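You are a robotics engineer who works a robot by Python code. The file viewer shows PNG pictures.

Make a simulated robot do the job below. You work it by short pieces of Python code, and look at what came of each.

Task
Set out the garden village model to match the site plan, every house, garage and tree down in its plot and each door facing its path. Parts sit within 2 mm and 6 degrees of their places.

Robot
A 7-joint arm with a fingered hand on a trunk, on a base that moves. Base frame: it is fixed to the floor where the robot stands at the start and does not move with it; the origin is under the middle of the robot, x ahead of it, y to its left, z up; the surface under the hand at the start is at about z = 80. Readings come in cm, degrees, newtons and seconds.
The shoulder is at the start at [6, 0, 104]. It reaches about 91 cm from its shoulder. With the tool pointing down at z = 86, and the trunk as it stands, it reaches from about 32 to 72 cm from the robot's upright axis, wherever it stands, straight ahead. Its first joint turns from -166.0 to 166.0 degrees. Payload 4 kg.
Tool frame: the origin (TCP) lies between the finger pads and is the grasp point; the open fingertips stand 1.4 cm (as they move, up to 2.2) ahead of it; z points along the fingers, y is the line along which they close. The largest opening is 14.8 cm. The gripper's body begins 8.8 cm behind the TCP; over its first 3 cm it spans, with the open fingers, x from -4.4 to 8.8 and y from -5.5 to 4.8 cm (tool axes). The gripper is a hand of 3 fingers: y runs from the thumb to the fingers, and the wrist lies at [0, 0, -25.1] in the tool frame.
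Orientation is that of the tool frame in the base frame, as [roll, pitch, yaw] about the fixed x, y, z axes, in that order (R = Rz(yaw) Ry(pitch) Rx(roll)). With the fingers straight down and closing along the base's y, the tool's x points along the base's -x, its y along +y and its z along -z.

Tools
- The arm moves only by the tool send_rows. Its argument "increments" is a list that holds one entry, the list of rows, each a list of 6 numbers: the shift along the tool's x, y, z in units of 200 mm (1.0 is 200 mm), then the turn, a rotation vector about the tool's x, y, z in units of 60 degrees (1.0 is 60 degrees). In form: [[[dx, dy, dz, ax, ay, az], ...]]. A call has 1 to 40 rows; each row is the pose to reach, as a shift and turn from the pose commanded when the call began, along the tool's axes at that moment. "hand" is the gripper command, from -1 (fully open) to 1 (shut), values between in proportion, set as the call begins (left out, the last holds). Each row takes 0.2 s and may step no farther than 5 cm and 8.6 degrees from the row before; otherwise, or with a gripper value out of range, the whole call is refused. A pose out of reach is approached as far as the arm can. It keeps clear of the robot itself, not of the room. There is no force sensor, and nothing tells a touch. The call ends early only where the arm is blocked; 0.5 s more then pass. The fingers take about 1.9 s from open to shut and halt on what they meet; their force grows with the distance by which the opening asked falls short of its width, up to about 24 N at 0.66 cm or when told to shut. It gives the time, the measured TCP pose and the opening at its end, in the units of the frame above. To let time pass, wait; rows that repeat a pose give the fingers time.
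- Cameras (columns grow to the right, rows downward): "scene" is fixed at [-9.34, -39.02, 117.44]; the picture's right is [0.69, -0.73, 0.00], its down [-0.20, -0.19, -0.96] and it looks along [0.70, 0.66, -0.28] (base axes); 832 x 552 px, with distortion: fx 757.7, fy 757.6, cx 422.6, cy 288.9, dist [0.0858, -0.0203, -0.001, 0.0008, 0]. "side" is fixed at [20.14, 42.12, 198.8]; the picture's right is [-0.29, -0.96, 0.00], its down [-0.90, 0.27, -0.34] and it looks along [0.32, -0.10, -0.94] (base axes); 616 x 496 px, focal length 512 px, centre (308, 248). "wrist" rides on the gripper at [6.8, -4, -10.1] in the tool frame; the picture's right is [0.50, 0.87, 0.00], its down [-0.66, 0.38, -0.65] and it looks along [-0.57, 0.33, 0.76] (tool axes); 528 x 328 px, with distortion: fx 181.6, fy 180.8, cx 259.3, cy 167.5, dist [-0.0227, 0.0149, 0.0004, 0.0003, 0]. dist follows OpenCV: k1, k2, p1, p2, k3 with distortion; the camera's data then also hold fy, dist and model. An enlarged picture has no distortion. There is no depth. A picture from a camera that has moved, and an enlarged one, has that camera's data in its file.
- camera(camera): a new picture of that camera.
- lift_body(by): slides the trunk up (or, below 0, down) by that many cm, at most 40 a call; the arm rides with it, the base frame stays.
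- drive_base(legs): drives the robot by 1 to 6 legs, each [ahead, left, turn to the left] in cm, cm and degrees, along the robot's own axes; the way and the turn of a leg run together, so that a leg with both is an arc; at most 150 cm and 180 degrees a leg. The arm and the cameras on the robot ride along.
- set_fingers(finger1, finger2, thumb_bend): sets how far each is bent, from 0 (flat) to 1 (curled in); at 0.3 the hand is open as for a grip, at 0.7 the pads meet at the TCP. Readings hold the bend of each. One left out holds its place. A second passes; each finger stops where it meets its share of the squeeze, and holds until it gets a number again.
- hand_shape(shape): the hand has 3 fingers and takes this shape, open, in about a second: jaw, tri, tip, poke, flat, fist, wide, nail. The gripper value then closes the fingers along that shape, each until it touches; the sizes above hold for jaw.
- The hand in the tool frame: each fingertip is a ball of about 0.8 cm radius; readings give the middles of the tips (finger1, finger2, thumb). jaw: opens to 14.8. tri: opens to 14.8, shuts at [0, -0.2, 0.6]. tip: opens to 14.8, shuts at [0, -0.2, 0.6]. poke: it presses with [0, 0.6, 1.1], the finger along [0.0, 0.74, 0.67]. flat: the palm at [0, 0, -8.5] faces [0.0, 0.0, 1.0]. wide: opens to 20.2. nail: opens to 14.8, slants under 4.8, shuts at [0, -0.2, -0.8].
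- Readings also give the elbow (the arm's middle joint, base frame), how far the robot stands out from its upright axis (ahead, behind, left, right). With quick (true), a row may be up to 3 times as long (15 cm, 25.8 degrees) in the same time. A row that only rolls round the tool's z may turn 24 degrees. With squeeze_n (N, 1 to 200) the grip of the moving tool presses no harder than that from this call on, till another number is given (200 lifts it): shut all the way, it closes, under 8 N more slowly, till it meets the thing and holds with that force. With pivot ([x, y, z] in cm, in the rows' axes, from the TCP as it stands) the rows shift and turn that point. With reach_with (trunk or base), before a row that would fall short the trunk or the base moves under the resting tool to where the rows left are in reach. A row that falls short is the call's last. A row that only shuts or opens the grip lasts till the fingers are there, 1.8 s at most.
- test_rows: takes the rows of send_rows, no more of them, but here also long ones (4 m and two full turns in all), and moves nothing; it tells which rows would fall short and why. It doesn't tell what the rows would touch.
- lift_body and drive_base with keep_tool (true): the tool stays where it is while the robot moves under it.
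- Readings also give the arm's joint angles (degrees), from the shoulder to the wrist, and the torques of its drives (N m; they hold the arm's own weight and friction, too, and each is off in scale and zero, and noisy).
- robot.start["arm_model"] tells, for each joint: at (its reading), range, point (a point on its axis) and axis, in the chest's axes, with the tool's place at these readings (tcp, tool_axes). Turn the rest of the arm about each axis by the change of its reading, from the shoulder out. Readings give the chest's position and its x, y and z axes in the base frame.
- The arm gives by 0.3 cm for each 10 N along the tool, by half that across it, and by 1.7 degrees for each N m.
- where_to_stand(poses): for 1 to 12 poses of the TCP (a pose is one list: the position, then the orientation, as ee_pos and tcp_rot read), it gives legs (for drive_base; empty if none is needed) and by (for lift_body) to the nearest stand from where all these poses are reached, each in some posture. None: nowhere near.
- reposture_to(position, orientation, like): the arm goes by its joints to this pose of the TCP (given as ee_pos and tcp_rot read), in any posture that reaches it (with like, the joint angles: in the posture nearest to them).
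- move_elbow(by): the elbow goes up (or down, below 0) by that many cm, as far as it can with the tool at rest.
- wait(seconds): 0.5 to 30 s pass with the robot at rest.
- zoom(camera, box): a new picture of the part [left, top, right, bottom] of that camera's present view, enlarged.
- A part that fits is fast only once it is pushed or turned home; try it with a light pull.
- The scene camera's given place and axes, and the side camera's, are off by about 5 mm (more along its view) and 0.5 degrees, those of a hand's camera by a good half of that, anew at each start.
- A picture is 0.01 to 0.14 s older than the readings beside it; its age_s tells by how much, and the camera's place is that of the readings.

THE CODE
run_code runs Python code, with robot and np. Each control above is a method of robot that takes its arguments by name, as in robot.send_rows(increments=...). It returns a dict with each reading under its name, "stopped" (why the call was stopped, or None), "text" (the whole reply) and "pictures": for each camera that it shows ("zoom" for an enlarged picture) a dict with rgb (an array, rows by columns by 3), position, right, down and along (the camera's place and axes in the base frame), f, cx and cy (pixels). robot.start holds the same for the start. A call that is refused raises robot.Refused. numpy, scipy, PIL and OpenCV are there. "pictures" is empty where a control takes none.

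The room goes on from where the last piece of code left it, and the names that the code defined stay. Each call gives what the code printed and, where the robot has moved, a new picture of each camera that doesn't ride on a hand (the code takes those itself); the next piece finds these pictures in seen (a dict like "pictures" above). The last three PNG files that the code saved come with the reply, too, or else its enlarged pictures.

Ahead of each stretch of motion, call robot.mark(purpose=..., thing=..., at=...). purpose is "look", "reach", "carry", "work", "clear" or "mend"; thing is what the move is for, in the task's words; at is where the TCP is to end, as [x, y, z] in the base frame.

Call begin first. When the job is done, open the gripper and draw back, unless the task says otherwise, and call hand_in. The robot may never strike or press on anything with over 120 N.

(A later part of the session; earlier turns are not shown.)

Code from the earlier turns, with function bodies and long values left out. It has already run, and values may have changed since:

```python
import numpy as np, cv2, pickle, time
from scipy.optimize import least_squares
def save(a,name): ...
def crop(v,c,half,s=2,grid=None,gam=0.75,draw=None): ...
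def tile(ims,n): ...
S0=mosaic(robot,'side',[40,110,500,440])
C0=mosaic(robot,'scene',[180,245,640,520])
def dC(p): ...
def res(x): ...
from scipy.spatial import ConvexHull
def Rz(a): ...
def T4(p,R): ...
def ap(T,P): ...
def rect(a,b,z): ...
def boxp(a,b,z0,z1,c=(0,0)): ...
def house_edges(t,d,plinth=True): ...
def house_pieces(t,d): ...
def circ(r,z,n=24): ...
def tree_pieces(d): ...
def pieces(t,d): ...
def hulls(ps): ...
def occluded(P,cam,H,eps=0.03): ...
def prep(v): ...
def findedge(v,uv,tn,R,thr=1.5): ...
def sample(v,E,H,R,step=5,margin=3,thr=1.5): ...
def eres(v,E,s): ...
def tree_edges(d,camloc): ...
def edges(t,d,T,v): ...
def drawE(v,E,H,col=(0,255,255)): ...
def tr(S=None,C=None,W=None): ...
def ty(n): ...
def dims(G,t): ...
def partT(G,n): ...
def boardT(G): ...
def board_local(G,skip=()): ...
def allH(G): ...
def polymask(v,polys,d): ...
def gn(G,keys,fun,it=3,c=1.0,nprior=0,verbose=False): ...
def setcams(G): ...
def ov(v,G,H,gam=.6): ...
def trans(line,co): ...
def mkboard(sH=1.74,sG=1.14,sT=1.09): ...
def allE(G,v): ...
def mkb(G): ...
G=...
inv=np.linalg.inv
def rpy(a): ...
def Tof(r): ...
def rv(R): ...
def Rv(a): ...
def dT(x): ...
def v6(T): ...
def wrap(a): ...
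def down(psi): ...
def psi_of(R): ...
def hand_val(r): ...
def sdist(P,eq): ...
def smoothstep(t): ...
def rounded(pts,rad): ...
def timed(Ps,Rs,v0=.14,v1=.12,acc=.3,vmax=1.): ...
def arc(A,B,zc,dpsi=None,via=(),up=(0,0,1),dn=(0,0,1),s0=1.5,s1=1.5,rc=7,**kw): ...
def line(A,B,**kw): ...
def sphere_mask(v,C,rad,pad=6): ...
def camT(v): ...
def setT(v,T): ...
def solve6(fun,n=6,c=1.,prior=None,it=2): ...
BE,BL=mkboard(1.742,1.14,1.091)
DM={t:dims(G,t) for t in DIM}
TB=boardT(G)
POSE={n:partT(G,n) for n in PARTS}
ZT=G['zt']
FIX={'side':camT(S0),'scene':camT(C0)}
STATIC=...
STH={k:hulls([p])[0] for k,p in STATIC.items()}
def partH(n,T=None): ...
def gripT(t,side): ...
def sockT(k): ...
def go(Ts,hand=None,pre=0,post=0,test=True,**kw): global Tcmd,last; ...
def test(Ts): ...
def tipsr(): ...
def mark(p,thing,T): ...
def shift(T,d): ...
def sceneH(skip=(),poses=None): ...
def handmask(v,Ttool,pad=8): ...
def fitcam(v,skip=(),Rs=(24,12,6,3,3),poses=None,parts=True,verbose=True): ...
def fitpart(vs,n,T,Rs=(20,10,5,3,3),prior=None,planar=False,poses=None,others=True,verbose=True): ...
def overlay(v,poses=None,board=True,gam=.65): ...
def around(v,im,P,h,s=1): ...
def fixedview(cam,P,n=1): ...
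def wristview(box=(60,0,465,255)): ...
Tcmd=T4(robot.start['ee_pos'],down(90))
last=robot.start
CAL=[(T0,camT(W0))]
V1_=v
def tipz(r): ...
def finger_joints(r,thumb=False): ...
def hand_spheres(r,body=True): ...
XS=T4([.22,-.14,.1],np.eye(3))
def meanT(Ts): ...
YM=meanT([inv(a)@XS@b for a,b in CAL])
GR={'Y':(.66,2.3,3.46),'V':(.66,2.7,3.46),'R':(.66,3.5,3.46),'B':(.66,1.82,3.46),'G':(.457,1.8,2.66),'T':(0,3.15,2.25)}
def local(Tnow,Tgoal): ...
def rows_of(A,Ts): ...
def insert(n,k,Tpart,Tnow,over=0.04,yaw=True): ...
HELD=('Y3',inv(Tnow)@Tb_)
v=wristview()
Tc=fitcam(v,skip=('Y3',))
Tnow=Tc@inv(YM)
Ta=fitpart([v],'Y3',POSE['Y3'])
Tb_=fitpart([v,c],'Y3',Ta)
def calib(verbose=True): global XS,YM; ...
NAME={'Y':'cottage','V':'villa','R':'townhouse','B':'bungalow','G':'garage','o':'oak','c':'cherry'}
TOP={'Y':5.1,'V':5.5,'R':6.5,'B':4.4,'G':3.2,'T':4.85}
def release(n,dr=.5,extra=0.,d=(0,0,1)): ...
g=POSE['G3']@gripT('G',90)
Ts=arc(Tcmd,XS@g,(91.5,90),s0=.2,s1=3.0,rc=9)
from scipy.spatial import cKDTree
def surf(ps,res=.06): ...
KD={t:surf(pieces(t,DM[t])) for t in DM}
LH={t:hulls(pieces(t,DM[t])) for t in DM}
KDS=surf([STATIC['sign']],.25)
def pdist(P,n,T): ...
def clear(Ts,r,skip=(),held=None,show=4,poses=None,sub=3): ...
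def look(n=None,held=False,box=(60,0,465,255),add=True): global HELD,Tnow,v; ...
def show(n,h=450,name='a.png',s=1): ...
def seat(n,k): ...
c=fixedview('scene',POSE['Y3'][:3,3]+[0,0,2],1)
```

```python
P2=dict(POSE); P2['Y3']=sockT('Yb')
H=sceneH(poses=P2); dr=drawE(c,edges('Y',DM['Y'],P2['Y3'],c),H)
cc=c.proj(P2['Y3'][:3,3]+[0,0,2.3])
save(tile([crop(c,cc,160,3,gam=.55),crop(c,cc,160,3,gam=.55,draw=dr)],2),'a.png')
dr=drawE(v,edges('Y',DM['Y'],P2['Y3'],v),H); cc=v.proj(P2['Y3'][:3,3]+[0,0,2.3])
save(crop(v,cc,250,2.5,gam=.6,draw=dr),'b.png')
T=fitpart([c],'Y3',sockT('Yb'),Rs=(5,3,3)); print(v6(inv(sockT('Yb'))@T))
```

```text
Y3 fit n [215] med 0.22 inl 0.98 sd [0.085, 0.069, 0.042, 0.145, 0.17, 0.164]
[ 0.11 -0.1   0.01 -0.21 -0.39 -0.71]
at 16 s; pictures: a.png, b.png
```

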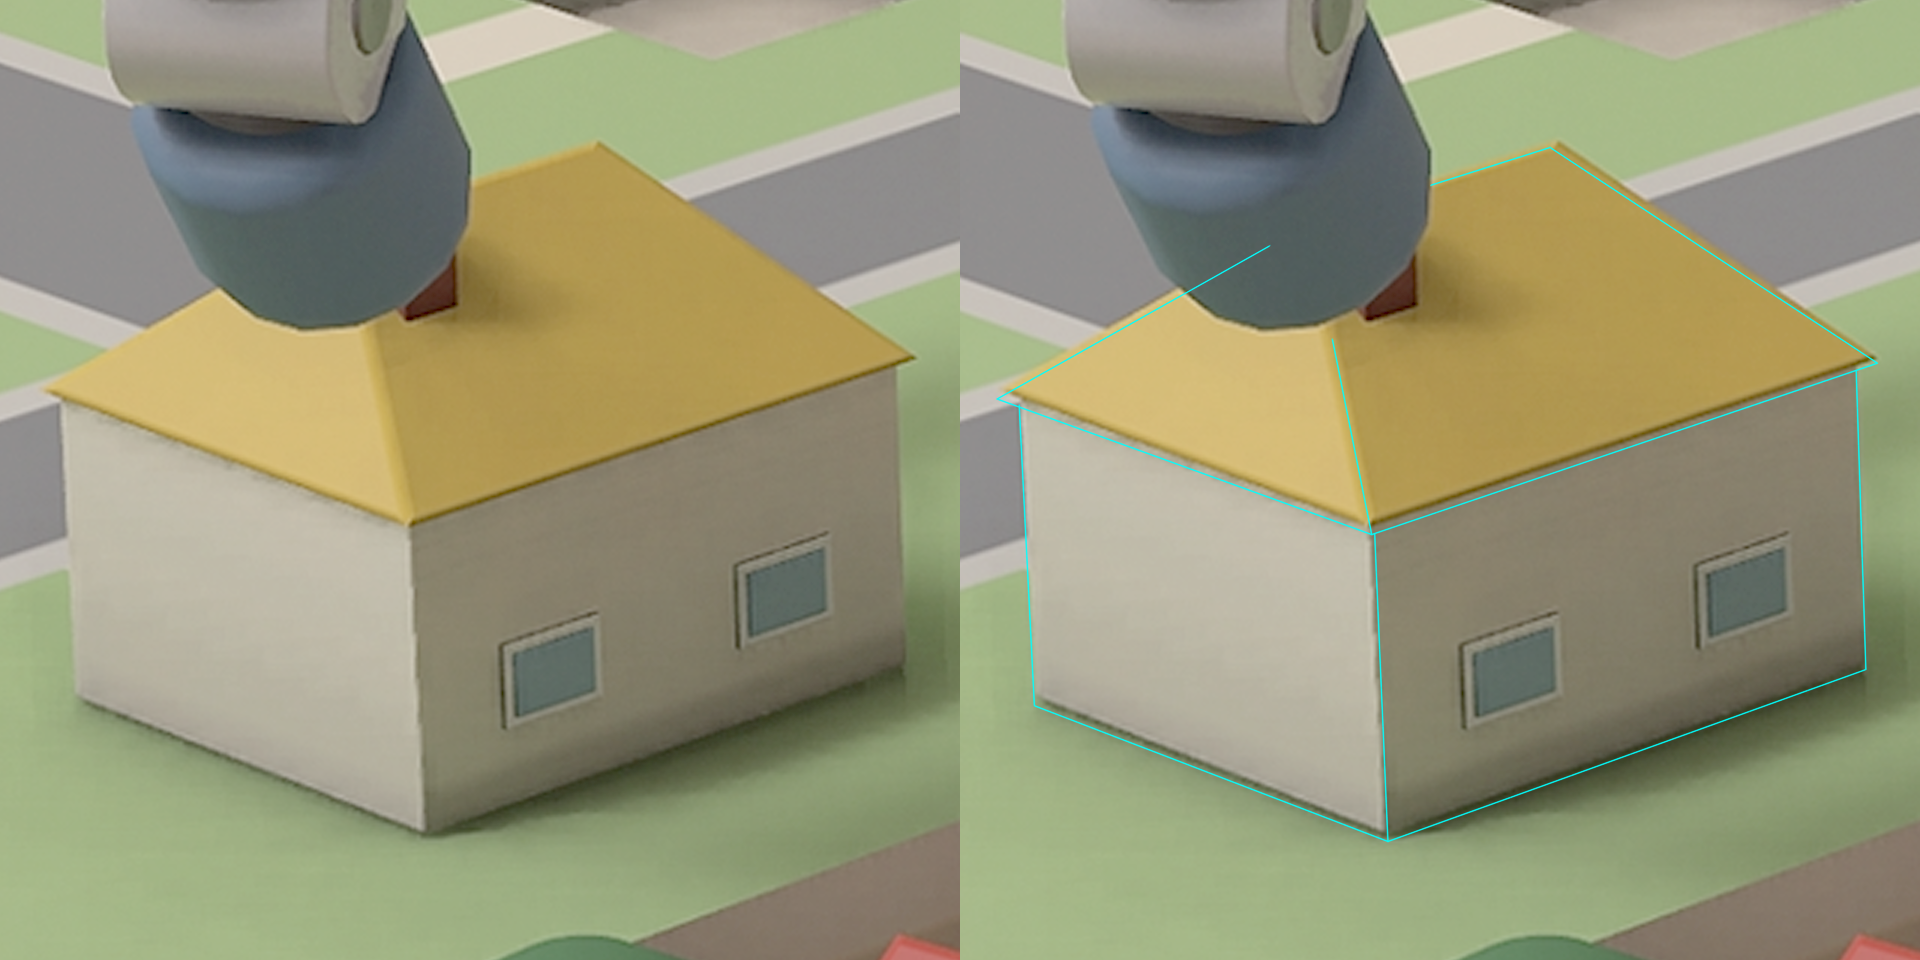

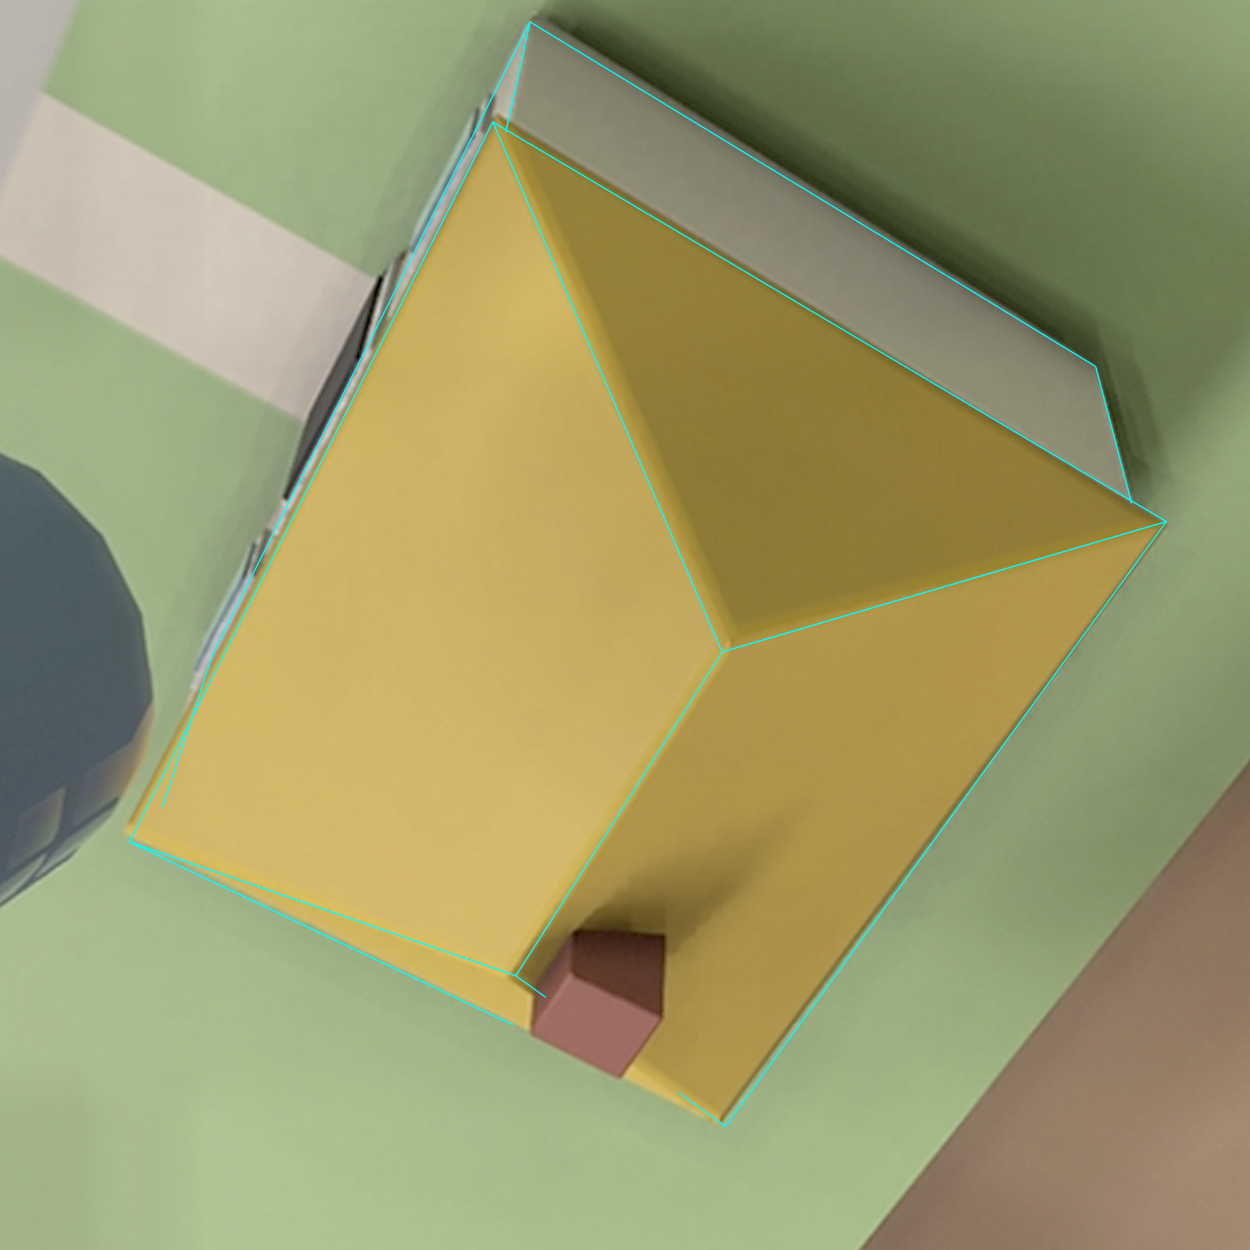

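```python
def zat(view,uv,xy):
    d=view.ray(uv); t=((np.array(xy)-view.pos[:2])@d[:2])/(d[:2]@d[:2]); return view.pos[2]+t*d[2]
setT(C0,FIX['scene']); setT(S0,FIX['side'])
cn=ap(TB,[-18,-30,0]); print('board corner',[round(zat(C0,dC(p),cn[:2])-TB[2,3],3) for p in ((485,805),(486,835),(489,885))],'table',ZT-TB[2,3])
q=ap(TB,[-5+1.742,-25.5+1.742,0]); q2=ap(partT(G,'V3'),[1.7,-1.7,0])
dr=[(C0.proj(q-[0,0,h]),(0,255,255)) for h in (0,.6,.7,.8)]; dr2=[(C0.proj(q2+[0,0,h]),(0,255,255)) for h in (0,-.1,.1)]
save(tile([crop(C0,C0.proj(q-[0,0,.4]),50,8,gam=.5,draw=dr),crop(C0,C0.proj(q2),50,8,gam=.45,draw=dr2)],2),'a.png')
lib6 = r'''
def softflags(t,d,camloc):
    """roof edges between two faces that are both in view: they are rounded, so their middle is taken"""
    if t=='T': return np.zeros(52,bool)
    ex,ey,he,hr,rl=[d[k] for k in ('ex','ey','he','hr','rl')]; h=hr-he
    dx,dy=((ex-rl,ey) if t=='G' else (ex,ey-rl))
    vis=lambda n,p:np.dot(n,camloc-p)/np.linalg.norm(n)/np.linalg.norm(camloc-p)>0.12
    F={(1,0):vis([h,0,dx],[ex,0,he]),(-1,0):vis([-h,0,dx],[-ex,0,he]),(0,1):vis([0,h,dy],[0,ey,he]),(0,-1):vis([0,-h,dy],[0,-ey,he])}
    s=np.zeros(21,bool)
    for i,(a,b) in enumerate([(1,1),(-1,1),(-1,-1),(1,-1)]): s[5*i+1]=F[(a,0)] and F[(0,b)]
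    s[20]=(F[(0,1)] and F[(0,-1)]) if t=='G' else (F[(1,0)] and F[(-1,0)])
    return s
def sample2(v,E,soft,H,R,**kw):
    ih=np.where(~soft)[0]; a=sample(v,E[ih],H,R,**kw); a=(ih[a[0]],)+a[1:]
    if not soft.any(): return a
    prep(v); g=v.g; sg=max(1.,0.07*v.f/np.linalg.norm(E[:,0].mean(0)-v.pos)*.8)
    if getattr(v,'g2',None) is None: v.g2=cv2.GaussianBlur(g,(0,0),sg)
    v.g=v.g2; js=np.where(soft)[0]
    try: b=sample(v,E[js],H,max(R,5),step=kw.get('step',5)*2,margin=4*sg,thr=.5)
    finally: v.g=g
    b=(js[b[0]],)+b[1:]
    return tuple(np.concatenate([x,y]) for x,y in zip(a,b))
def fitpart(vs,n,T,Rs=(20,10,5,3,3),planar=False,poses=None,others=True,verbose=True):
    t=ty(n); d=DM[t]; Ho=sceneH(skip=(n,),poses=poses) if others else []; c=T4([0,0,2.],np.eye(3)); ci=inv(c)
    ax=[0,1,5] if planar else list(range(6))
    if t=='T': ax=ax[:-1]
    for R in Rs:
        H=Ho+partH(n,T); El=[ap(inv(T),edges(t,d,T,v)) for v in vs]
        ss=[sample2(v,ap(T,E),softflags(t,d,ap(inv(T),v.pos)),H,R if v.cam=='wrist' else max(2,R*.6//1),step=5,thr=1.2) for v,E in zip(vs,El)]
        def mv(x): y=np.zeros(6); y[ax]=x; return T@c@dT(y)@ci
        def fun(x): Tn=mv(x); return np.concatenate([eres(v,ap(Tn,E),s) for v,E,s in zip(vs,El,ss)])
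        pr=np.array([.3,.3,.3,5,5,5])[ax]*(.25 if R>8 else 1)
        x,r,A=solve6(fun,n=len(ax),c=max(R/4,1.2),prior=pr); T=mv(x)
    if verbose: print(n,'fit n',[len(s[0]) for s in ss],'med',round(float(np.median(abs(r))),2),'inl',round(float((abs(r)<1).mean()),2))
    return T
'''
open('lib6.py','w').write(lib6); exec(lib6)
for vs in ([v],[v,c]):
    T=fitpart(vs,'Y3',sockT('Yb')); print(v6(inv(sockT('Yb'))@T))
handmask(V1_,camT(V1_)@inv(YM)); P2=dict(POSE); P2['Y3']=partT(G,'Y3')
for n in ('Y3','V3'):
    T=fitpart([V1_],n,P2[n],poses=P2); print(n,v6(inv(P2[n])@T))
```

```text
board corner [np.float64(0.011), np.float64(-0.684), np.float64(-1.852)] table -1.8552442359160892
Y3 fit n [396] med 0.25 inl 0.8
[ 0.   -0.04  0.04 -0.18  0.49 -0.57]
Y3 fit n [397, 218] med 0.4 inl 0.85
[ 0.01 -0.04  0.05 -0.12  0.48 -0.63]
Y3 fit n [374] med 0.49 inl 0.7
Y3 [-0.01 -0.03  0.03 -0.23  0.51  0.09]
V3 fit n [391] med 0.4 inl 0.8
V3 [ 0.02  0.02  0.03  0.19 -0.03  0.05]
at 16 s; pictures: a.png
```

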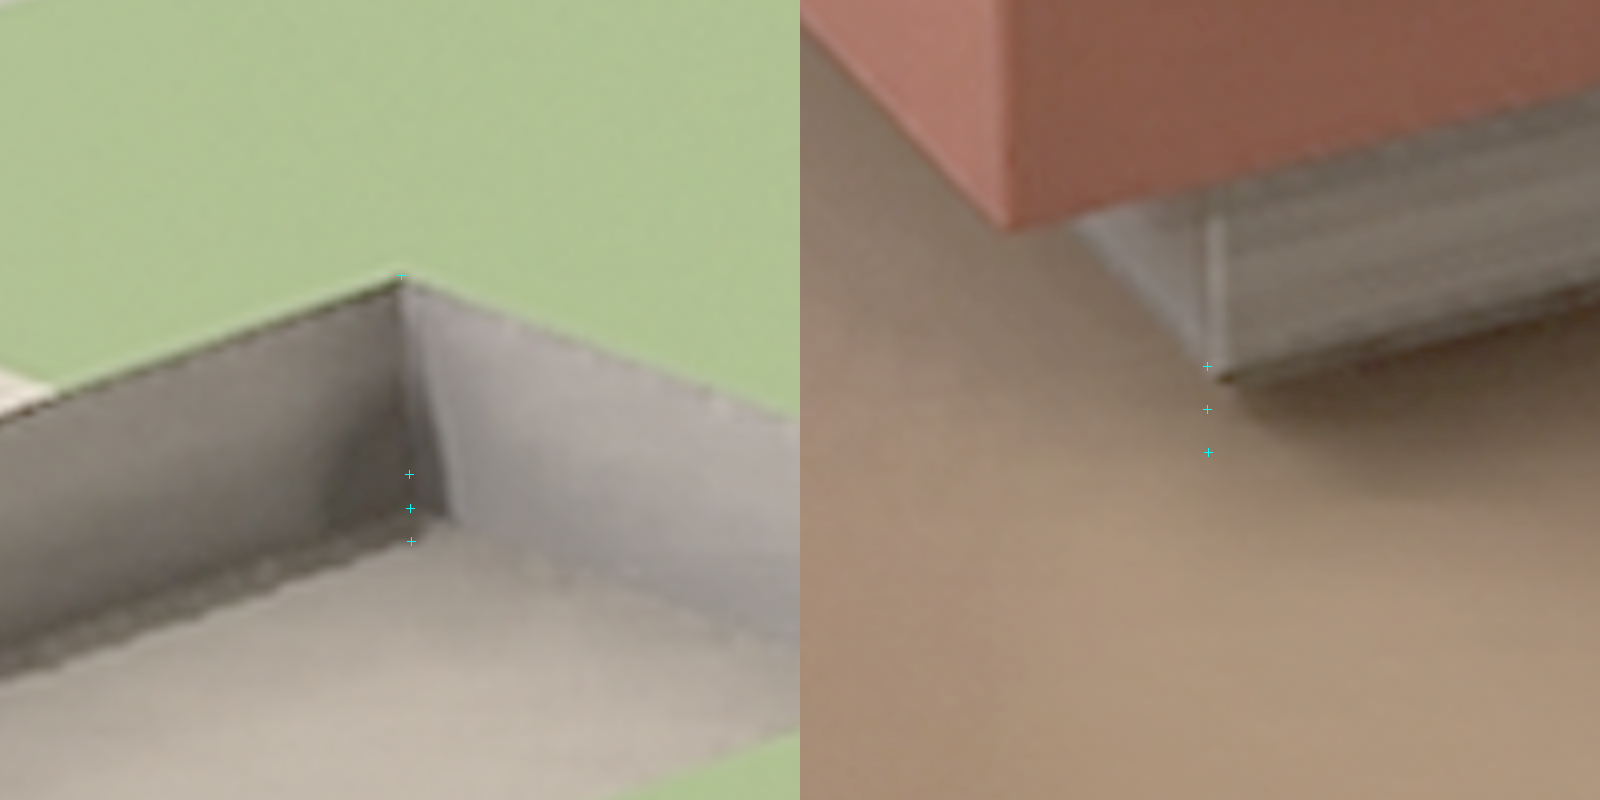

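```python
def grab(n,sq=12):
    global HELD
    go([Tcmd],hand=1,squeeze_n=sq); T0_=POSE[n].copy(); look(n); HELD=(n,inv(Tnow)@POSE[n])
    print('tips in its frame',np.round(ap(inv(POSE[n])@Tnow,last['fingertips']),2).tolist()); show(n)
mark('reach','garage',XS@g); go(Ts,hand=hand_val(3.35))
look('G3'); print('tool against the grip pose',v6(inv(POSE['G3']@gripT('G',90))@Tnow)); show('G3',name='b.png')
```

```text
rows 19 t 20.5 stopped None pos [38.29, -0.76, 82.33] err [ 0.01  0.01 -0.03] [0.14 0.07 0.11] tips r [3.32, 3.31, 3.37] q [-17.0, 20.3, -20.2, 134.0, 15.1, 27.8, -7.1]
cam fit n 49 med 0.75 inl 0.67
cam vs predicted [-7.15  2.9  -0.74] [ -7.99 -29.11 -11.71]
G3 fit n [79] med 0.93 inl 0.54
G3 shift from expected [ 0.02  0.3  -0.23 -1.89  1.15  3.87]
tool against the grip pose [  0.52  -4.9   -2.75 -31.8   -5.39  15.13]
at 21 s; pictures: scene, side, b.png
```

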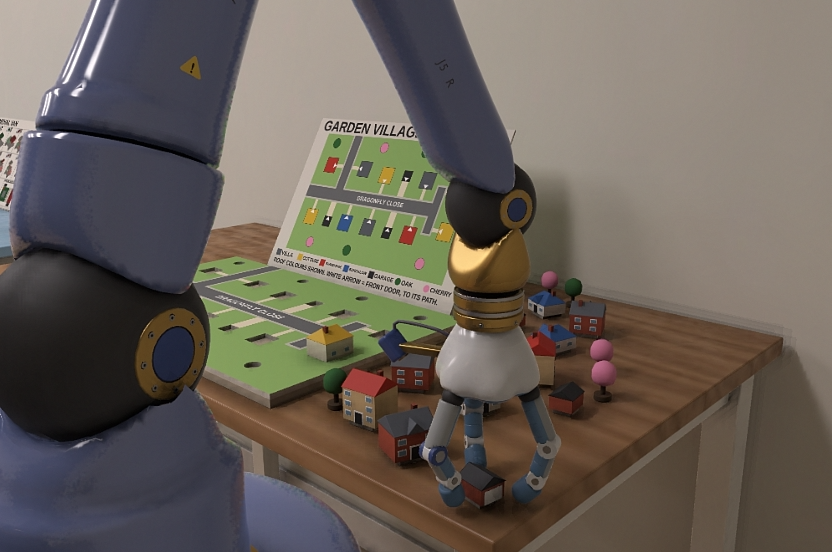

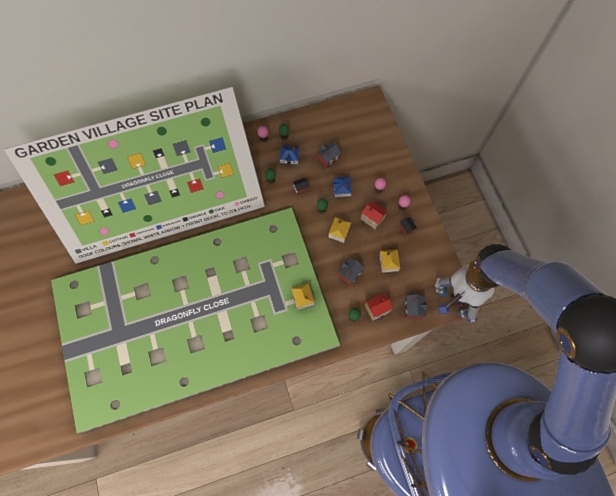

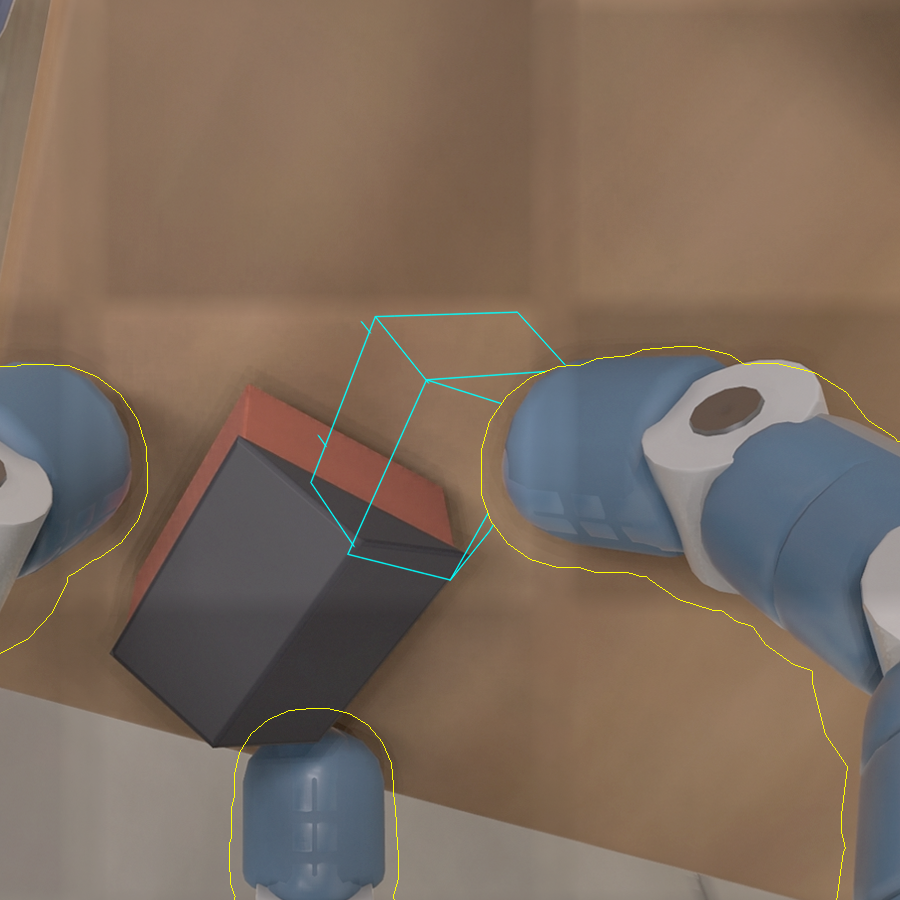

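```python
CAL.pop(); POSE['G3']=partT(G,'G3')
lib7 = r'''
def solve6(fun,n=6,c=1.,prior=None,it=2,x0=None):
    x=np.zeros(n) if x0 is None else x0.copy()
    for _ in range(it):
        r=fun(x); J=np.stack([(fun(x+1e-3*e)-r)/1e-3 for e in np.eye(n)],1); dx=np.zeros(n); Pm=np.eye(n)*1e-2 if prior is None else np.diag(1/np.asarray(prior,float)**2)
        for _ in range(8):
            w=1/(1+((r+J@dx)/c)**2); A=J.T@(J*w[:,None])+Pm; dx=-np.linalg.solve(A,J.T@(w*r)+Pm@x)
        x=x+dx
    return x,fun(x),A
def fitcam(v,skip=(),Rs=(24,12,6,3,3),poses=None,parts=True,verbose=True):
    poses=poses or POSE; H=sceneH(poses=poses); T=camT(v); x=np.zeros(6)
    def allE(): return np.concatenate([ap(TB,BE)]+[edges(ty(n),DM[ty(n)],poses[n],v) for n in poses if n not in skip and parts])
    v.good=len(sample(v,allE(),H,6,step=8,thr=0)[0])>150
    if not v.good: print('too little of the scene in view: camera pose from the readings'); return T
    for R in Rs:
        E=allE(); s=sample(v,E,H,R,step=8)
        def fun(x): setT(v,T@dT(x)); return eres(v,E,s)
        x,r,A=solve6(fun,c=R/4,prior=np.array([.1,.1,.1,.12,.12,.12])/max(2,R/1.5),x0=x); setT(v,T@dT(x))
    v.good=(abs(r)<1).sum()>300
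    if verbose: print('cam fit n',len(r),'med',round(float(np.median(abs(r))),2),'inl',round(float((abs(r)<1).mean()),2))
    return camT(v)
def look(n=None,held=False,box=(60,0,465,255),add=True,again=False):
    """wrist picture: gives the tool's pose in the scene and fits part n"""
    global v,Tnow,HELD
    if again: setT(v,inv(XS)@v.Ttool@YM)
    else: v=wristview(box)
    Tp=camT(v)
    if held: POSE[n]=inv(XS)@v.Ttool@HELD[1]
    Tc=fitcam(v,skip=(n,),Rs=(30,20,12,6,3,3)); print('cam vs predicted',Tc[:3,3]-Tp[:3,3],rv(Tc[:3,:3]@Tp[:3,:3].T))
    if add and v.good and not again: CAL.append((v.Ttool,Tc))
    Tnow=Tc@inv(YM); handmask(v,Tnow)
    if n:
        if held: POSE[n]=Tnow@HELD[1]
        T=fitpart([v],n,POSE[n],Rs=(20,20,10,5,3,3)); print(n,'shift from expected',v6(inv(POSE[n])@T)); POSE[n]=T
        if held: HELD=(n,inv(Tnow)@T)
'''
open('lib7.py','w').write(lib7); exec(lib7)
look('G3',again=True); print('tool against the grip pose',v6(inv(POSE['G3']@gripT('G',90))@Tnow)); show('G3',name='b.png')
```

```text
too little of the scene in view: camera pose from the readings
cam vs predicted [0. 0. 0.] [0. 0. 0.]
G3 fit n [327] med 0.18 inl 0.85
G3 shift from expected [ 0.01 -0.02  0.02 -0.48 -0.23 -0.14]
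tool against the grip pose [ 0.01  0.01  0.04 -0.38  0.36 -0.25]
at 21 s; pictures: b.png
```

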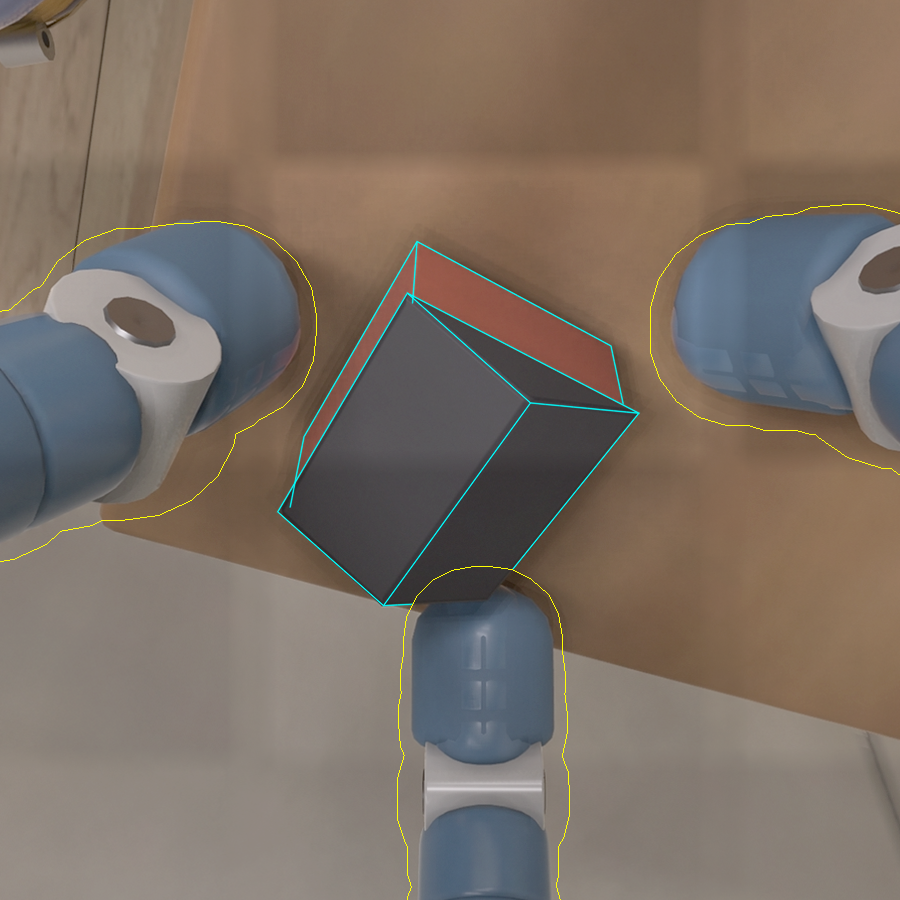

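```python
grab('G3',10)
```

```text
rows 1 t 22.0 stopped None pos [38.31, -0.78, 82.35] err [ 0.03 -0.01 -0.01] [ 0.12 -0.02  0.11] tips r [2.37, 2.44, 2.3] q [-16.9, 20.2, -20.2, 134.0, 15.1, 27.8, -7.1]
too little of the scene in view: camera pose from the readings
cam vs predicted [0. 0. 0.] [0. 0. 0.]
G3 fit n [176] med 0.17 inl 0.88
G3 shift from expected [-0.03  0.13  0.11  1.92 -0.5   1.87]
tips in its frame [[-2.0, 1.57, 1.66], [2.22, 1.56, 1.62], [0.02, -1.88, 1.78]]
at 22 s; pictures: scene, side, a.png
```

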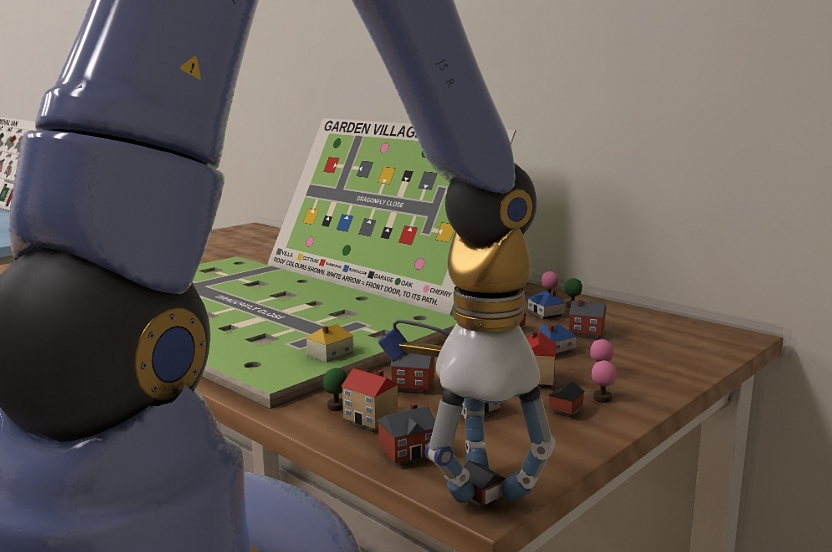

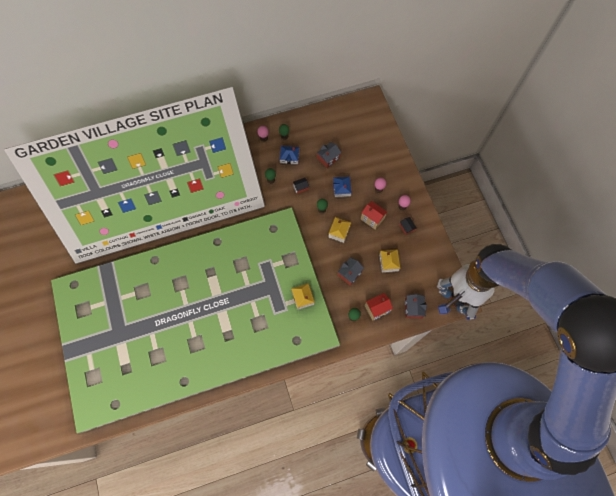

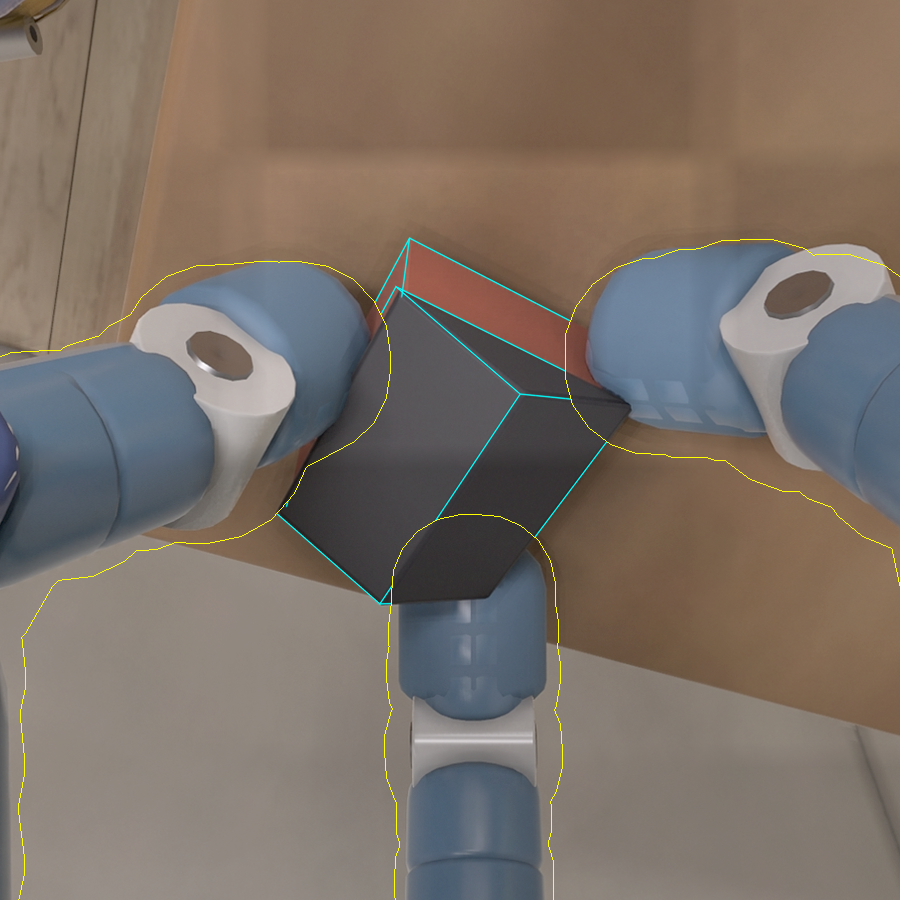

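```python
_occ=occluded if '_occ' not in globals() else _occ
CUR={'sph':None}
def occluded(P,cam,H,eps=0.03):
    o=_occ(P,cam,H,eps); S=CUR['sph']
    if S is not None:
        D=cam-P; D/=np.linalg.norm(D,axis=1,keepdims=True); W=S[None,:,:3]-P[:,None]; t=(W*D[:,None]).sum(2); d2=(W*W).sum(2)-t*t
        o=o|((d2<(S[:,3]+.04)**2)&(t>-.15)).any(1)
    return o
_fp=fitpart if '_fp' not in globals() else _fp
def fitpart(vs,n,T,**kw):
    ms=[getattr(a,'mask',None) for a in vs]; S=hand_spheres(tipsr())[:-3 if len(vs)==1 and vs[0].cam=='wrist' else -3]
    CUR['sph']=np.c_[ap(Tnow,S[:,:3]),S[:,3]]
    for a in vs: a.mask=None
    try: return _fp(vs,n,T,**kw)
    finally:
        CUR['sph']=None
        for a,m in zip(vs,ms): a.mask=m
c=fixedview('scene',POSE['G3'][:3,3]+[0,0,2],1)
for vs in ([v],[v,c],[c]):
    T=fitpart(vs,'G3',POSE['G3'],Rs=(8,5,3,3)); print(v6(inv(partT(G,'G3'))@T))
POSE['G3']=fitpart([v],'G3',POSE['G3'],Rs=(8,5,3,3)); HELD=('G3',inv(Tnow)@POSE['G3'])
handmask(c,Tnow,0); save(tile([crop(c,(416,275),(300,275),1.5,gam=.6),around(c,overlay(c),POSE['G3'][:3,3]+[0,0,2],275,1.5)],2),'a.png')
```

```text
G3 fit n [286] med 0.32 inl 0.78
[-0.03  0.1   0.12  1.36 -0.67  1.63]
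G3 fit n [289, 187] med 0.3 inl 0.8
[-0.01  0.09  0.09  0.3  -0.69  1.45]
G3 fit n [152] med 0.45 inl 0.73
[-0.67  0.7  -0.39  2.54 -0.13  1.84]
G3 fit n [286] med 0.32 inl 0.78
at 22 s; pictures: a.png
```

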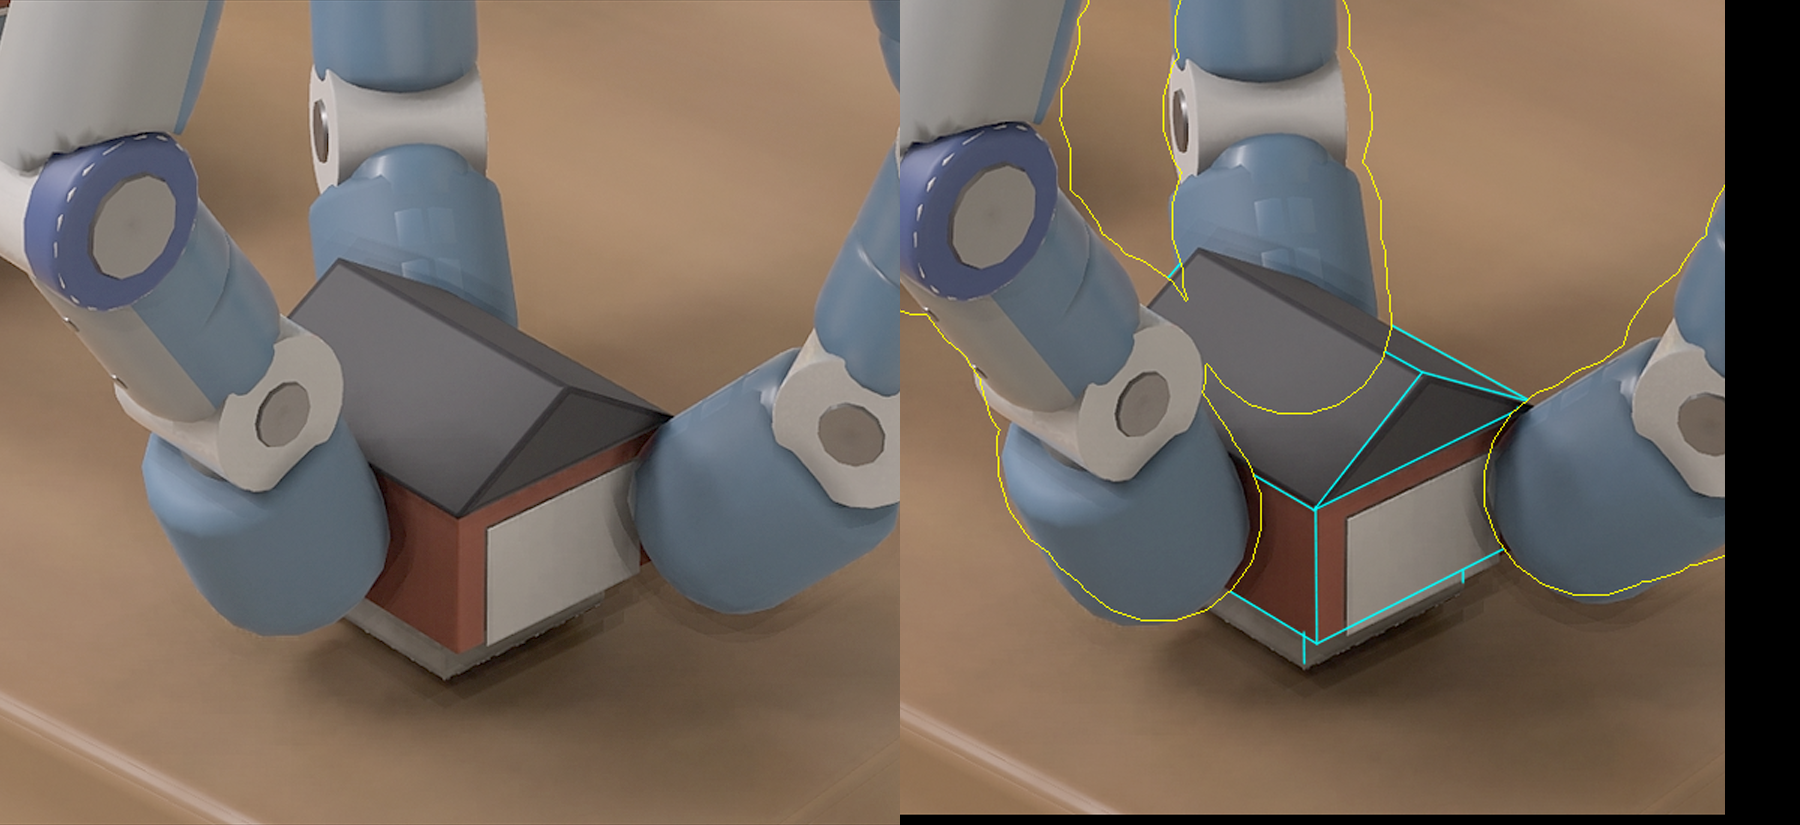

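```python
goal=XS@sockT('Gb')@inv(HELD[1]); mid=shift(goal,[-7,-43,0]); mid[2,3]=91.5
Ts=arc(Tcmd,mid,(91.5,0),s0=3,v1=.25)
txt=test(Ts); print(len(Ts),clear([inv(XS)@T for T in Ts],2.4,held=HELD,skip=('table',)),txt)
assert txt.startswith('every')
mark('carry','garage',goal); go(Ts)
before=last
last=robot.drive_base(legs=[[6.8,43,0]]); print(last['text'])
```

```text
20 [('V3', (2.65, 0.0)), ('R2', (3.02, 12.7)), ('V3*', (3.5, 6.0)), ('R2*', (3.54, 12.3))] every row is in reach
fingertips at the last pose, as now bent (base frame): [[36.0, 35.4, 90.9], [40.2, 35.4, 90.9], [38.1, 31.9, 91.0]]
rows 20 t 26.5 stopped None pos [38.08, 34.33, 91.46] err [ 0.05  0.04 -0.04] [ 0.09 -0.28  0.02] tips r [2.05, 1.78, 2.26] q [-43.8, 27.9, 4.5, 97.0, -3.1, 56.6, -40.1]
clock: 29.7
ee_pos: [44.77, 77.37, 91.39]
tcp_rot: [-178.4, -0.8, 179.8]
finger_gap: 2.91
shape: jaw
bend: [0.63, 0.66, 0.62]
fingertips: [[1.8, 1.12, 0.47], [-1.56, 0.82, 0.41], [-0.04, -2.05, 0.48]]
joint angles: [-43.7, 28.1, 4.5, 96.7, -3.1, 57.0, -40.2]
joint torques: [0.57, -15.31, 0.3, -5.71, -0.08, 0.1, 0.05]
elbow: [26.44, 56.09, 131.89]
trunk travel left (down, up): [-47.5, 11.5]
robot x, y, heading: [6.7, 43.05, 0.2]
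stands out: [44.0, 31.3, 40.6, 28.2]
chest position: [6.76, 43.28, 104.06]
chest axes: [[1.0, 0.0024, -0.0001], [-0.0024, 1.0, -0.0005], [0.0001, 0.0005, 1.0]]
at 30 s; pictures: scene, side
```

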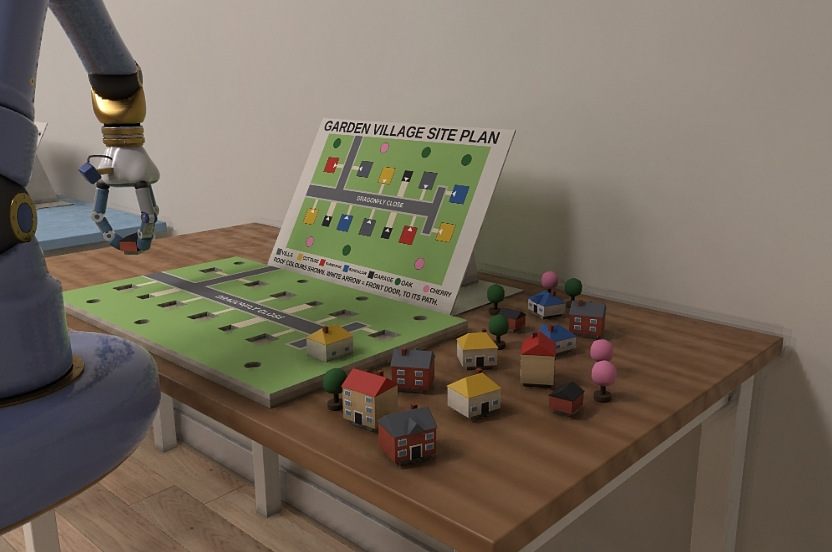

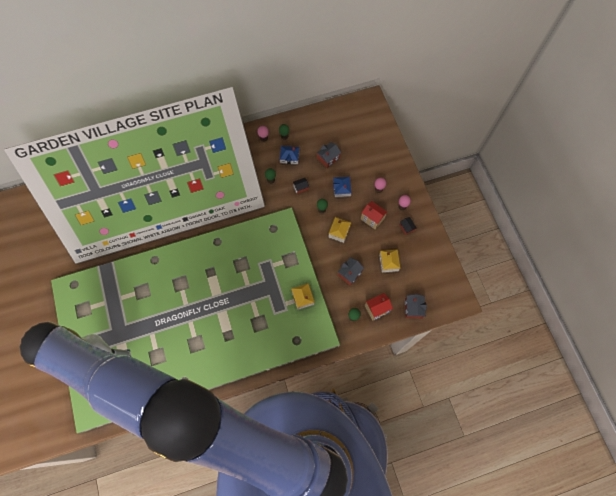

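```python
def chestT(r): return T4(r['chest position'],np.array(r['chest axes']).T)
Tcmd=chestT(last)@inv(chestT(before))@Tcmd; print(v6(inv(Tcmd)@Tof(last)))
HELD0=HELD
look('G3',held=True); show('G3',h=400)
c=fixedview('scene',POSE['G3'][:3,3]+[0,0,2],1); save(crop(c,(416,275),(200,200),2.5,gam=.6),'b.png')
s=fixedview('side',[30,45,82],2); save(s.rgb,'c.png')
```

```text
[-0.15 -0.28  0.23  0.19  0.02  0.01]
cam fit n 1388 med 0.23 inl 0.98
cam vs predicted [-0.02  0.02  0.04] [ 0.07 -0.02 -0.08]
G3 fit n [69] med 0.99 inl 0.51
G3 shift from expected [-0.45  0.37 -0.04  6.84  9.99  5.26]
at 30 s; pictures: a.png, b.png, c.png
```

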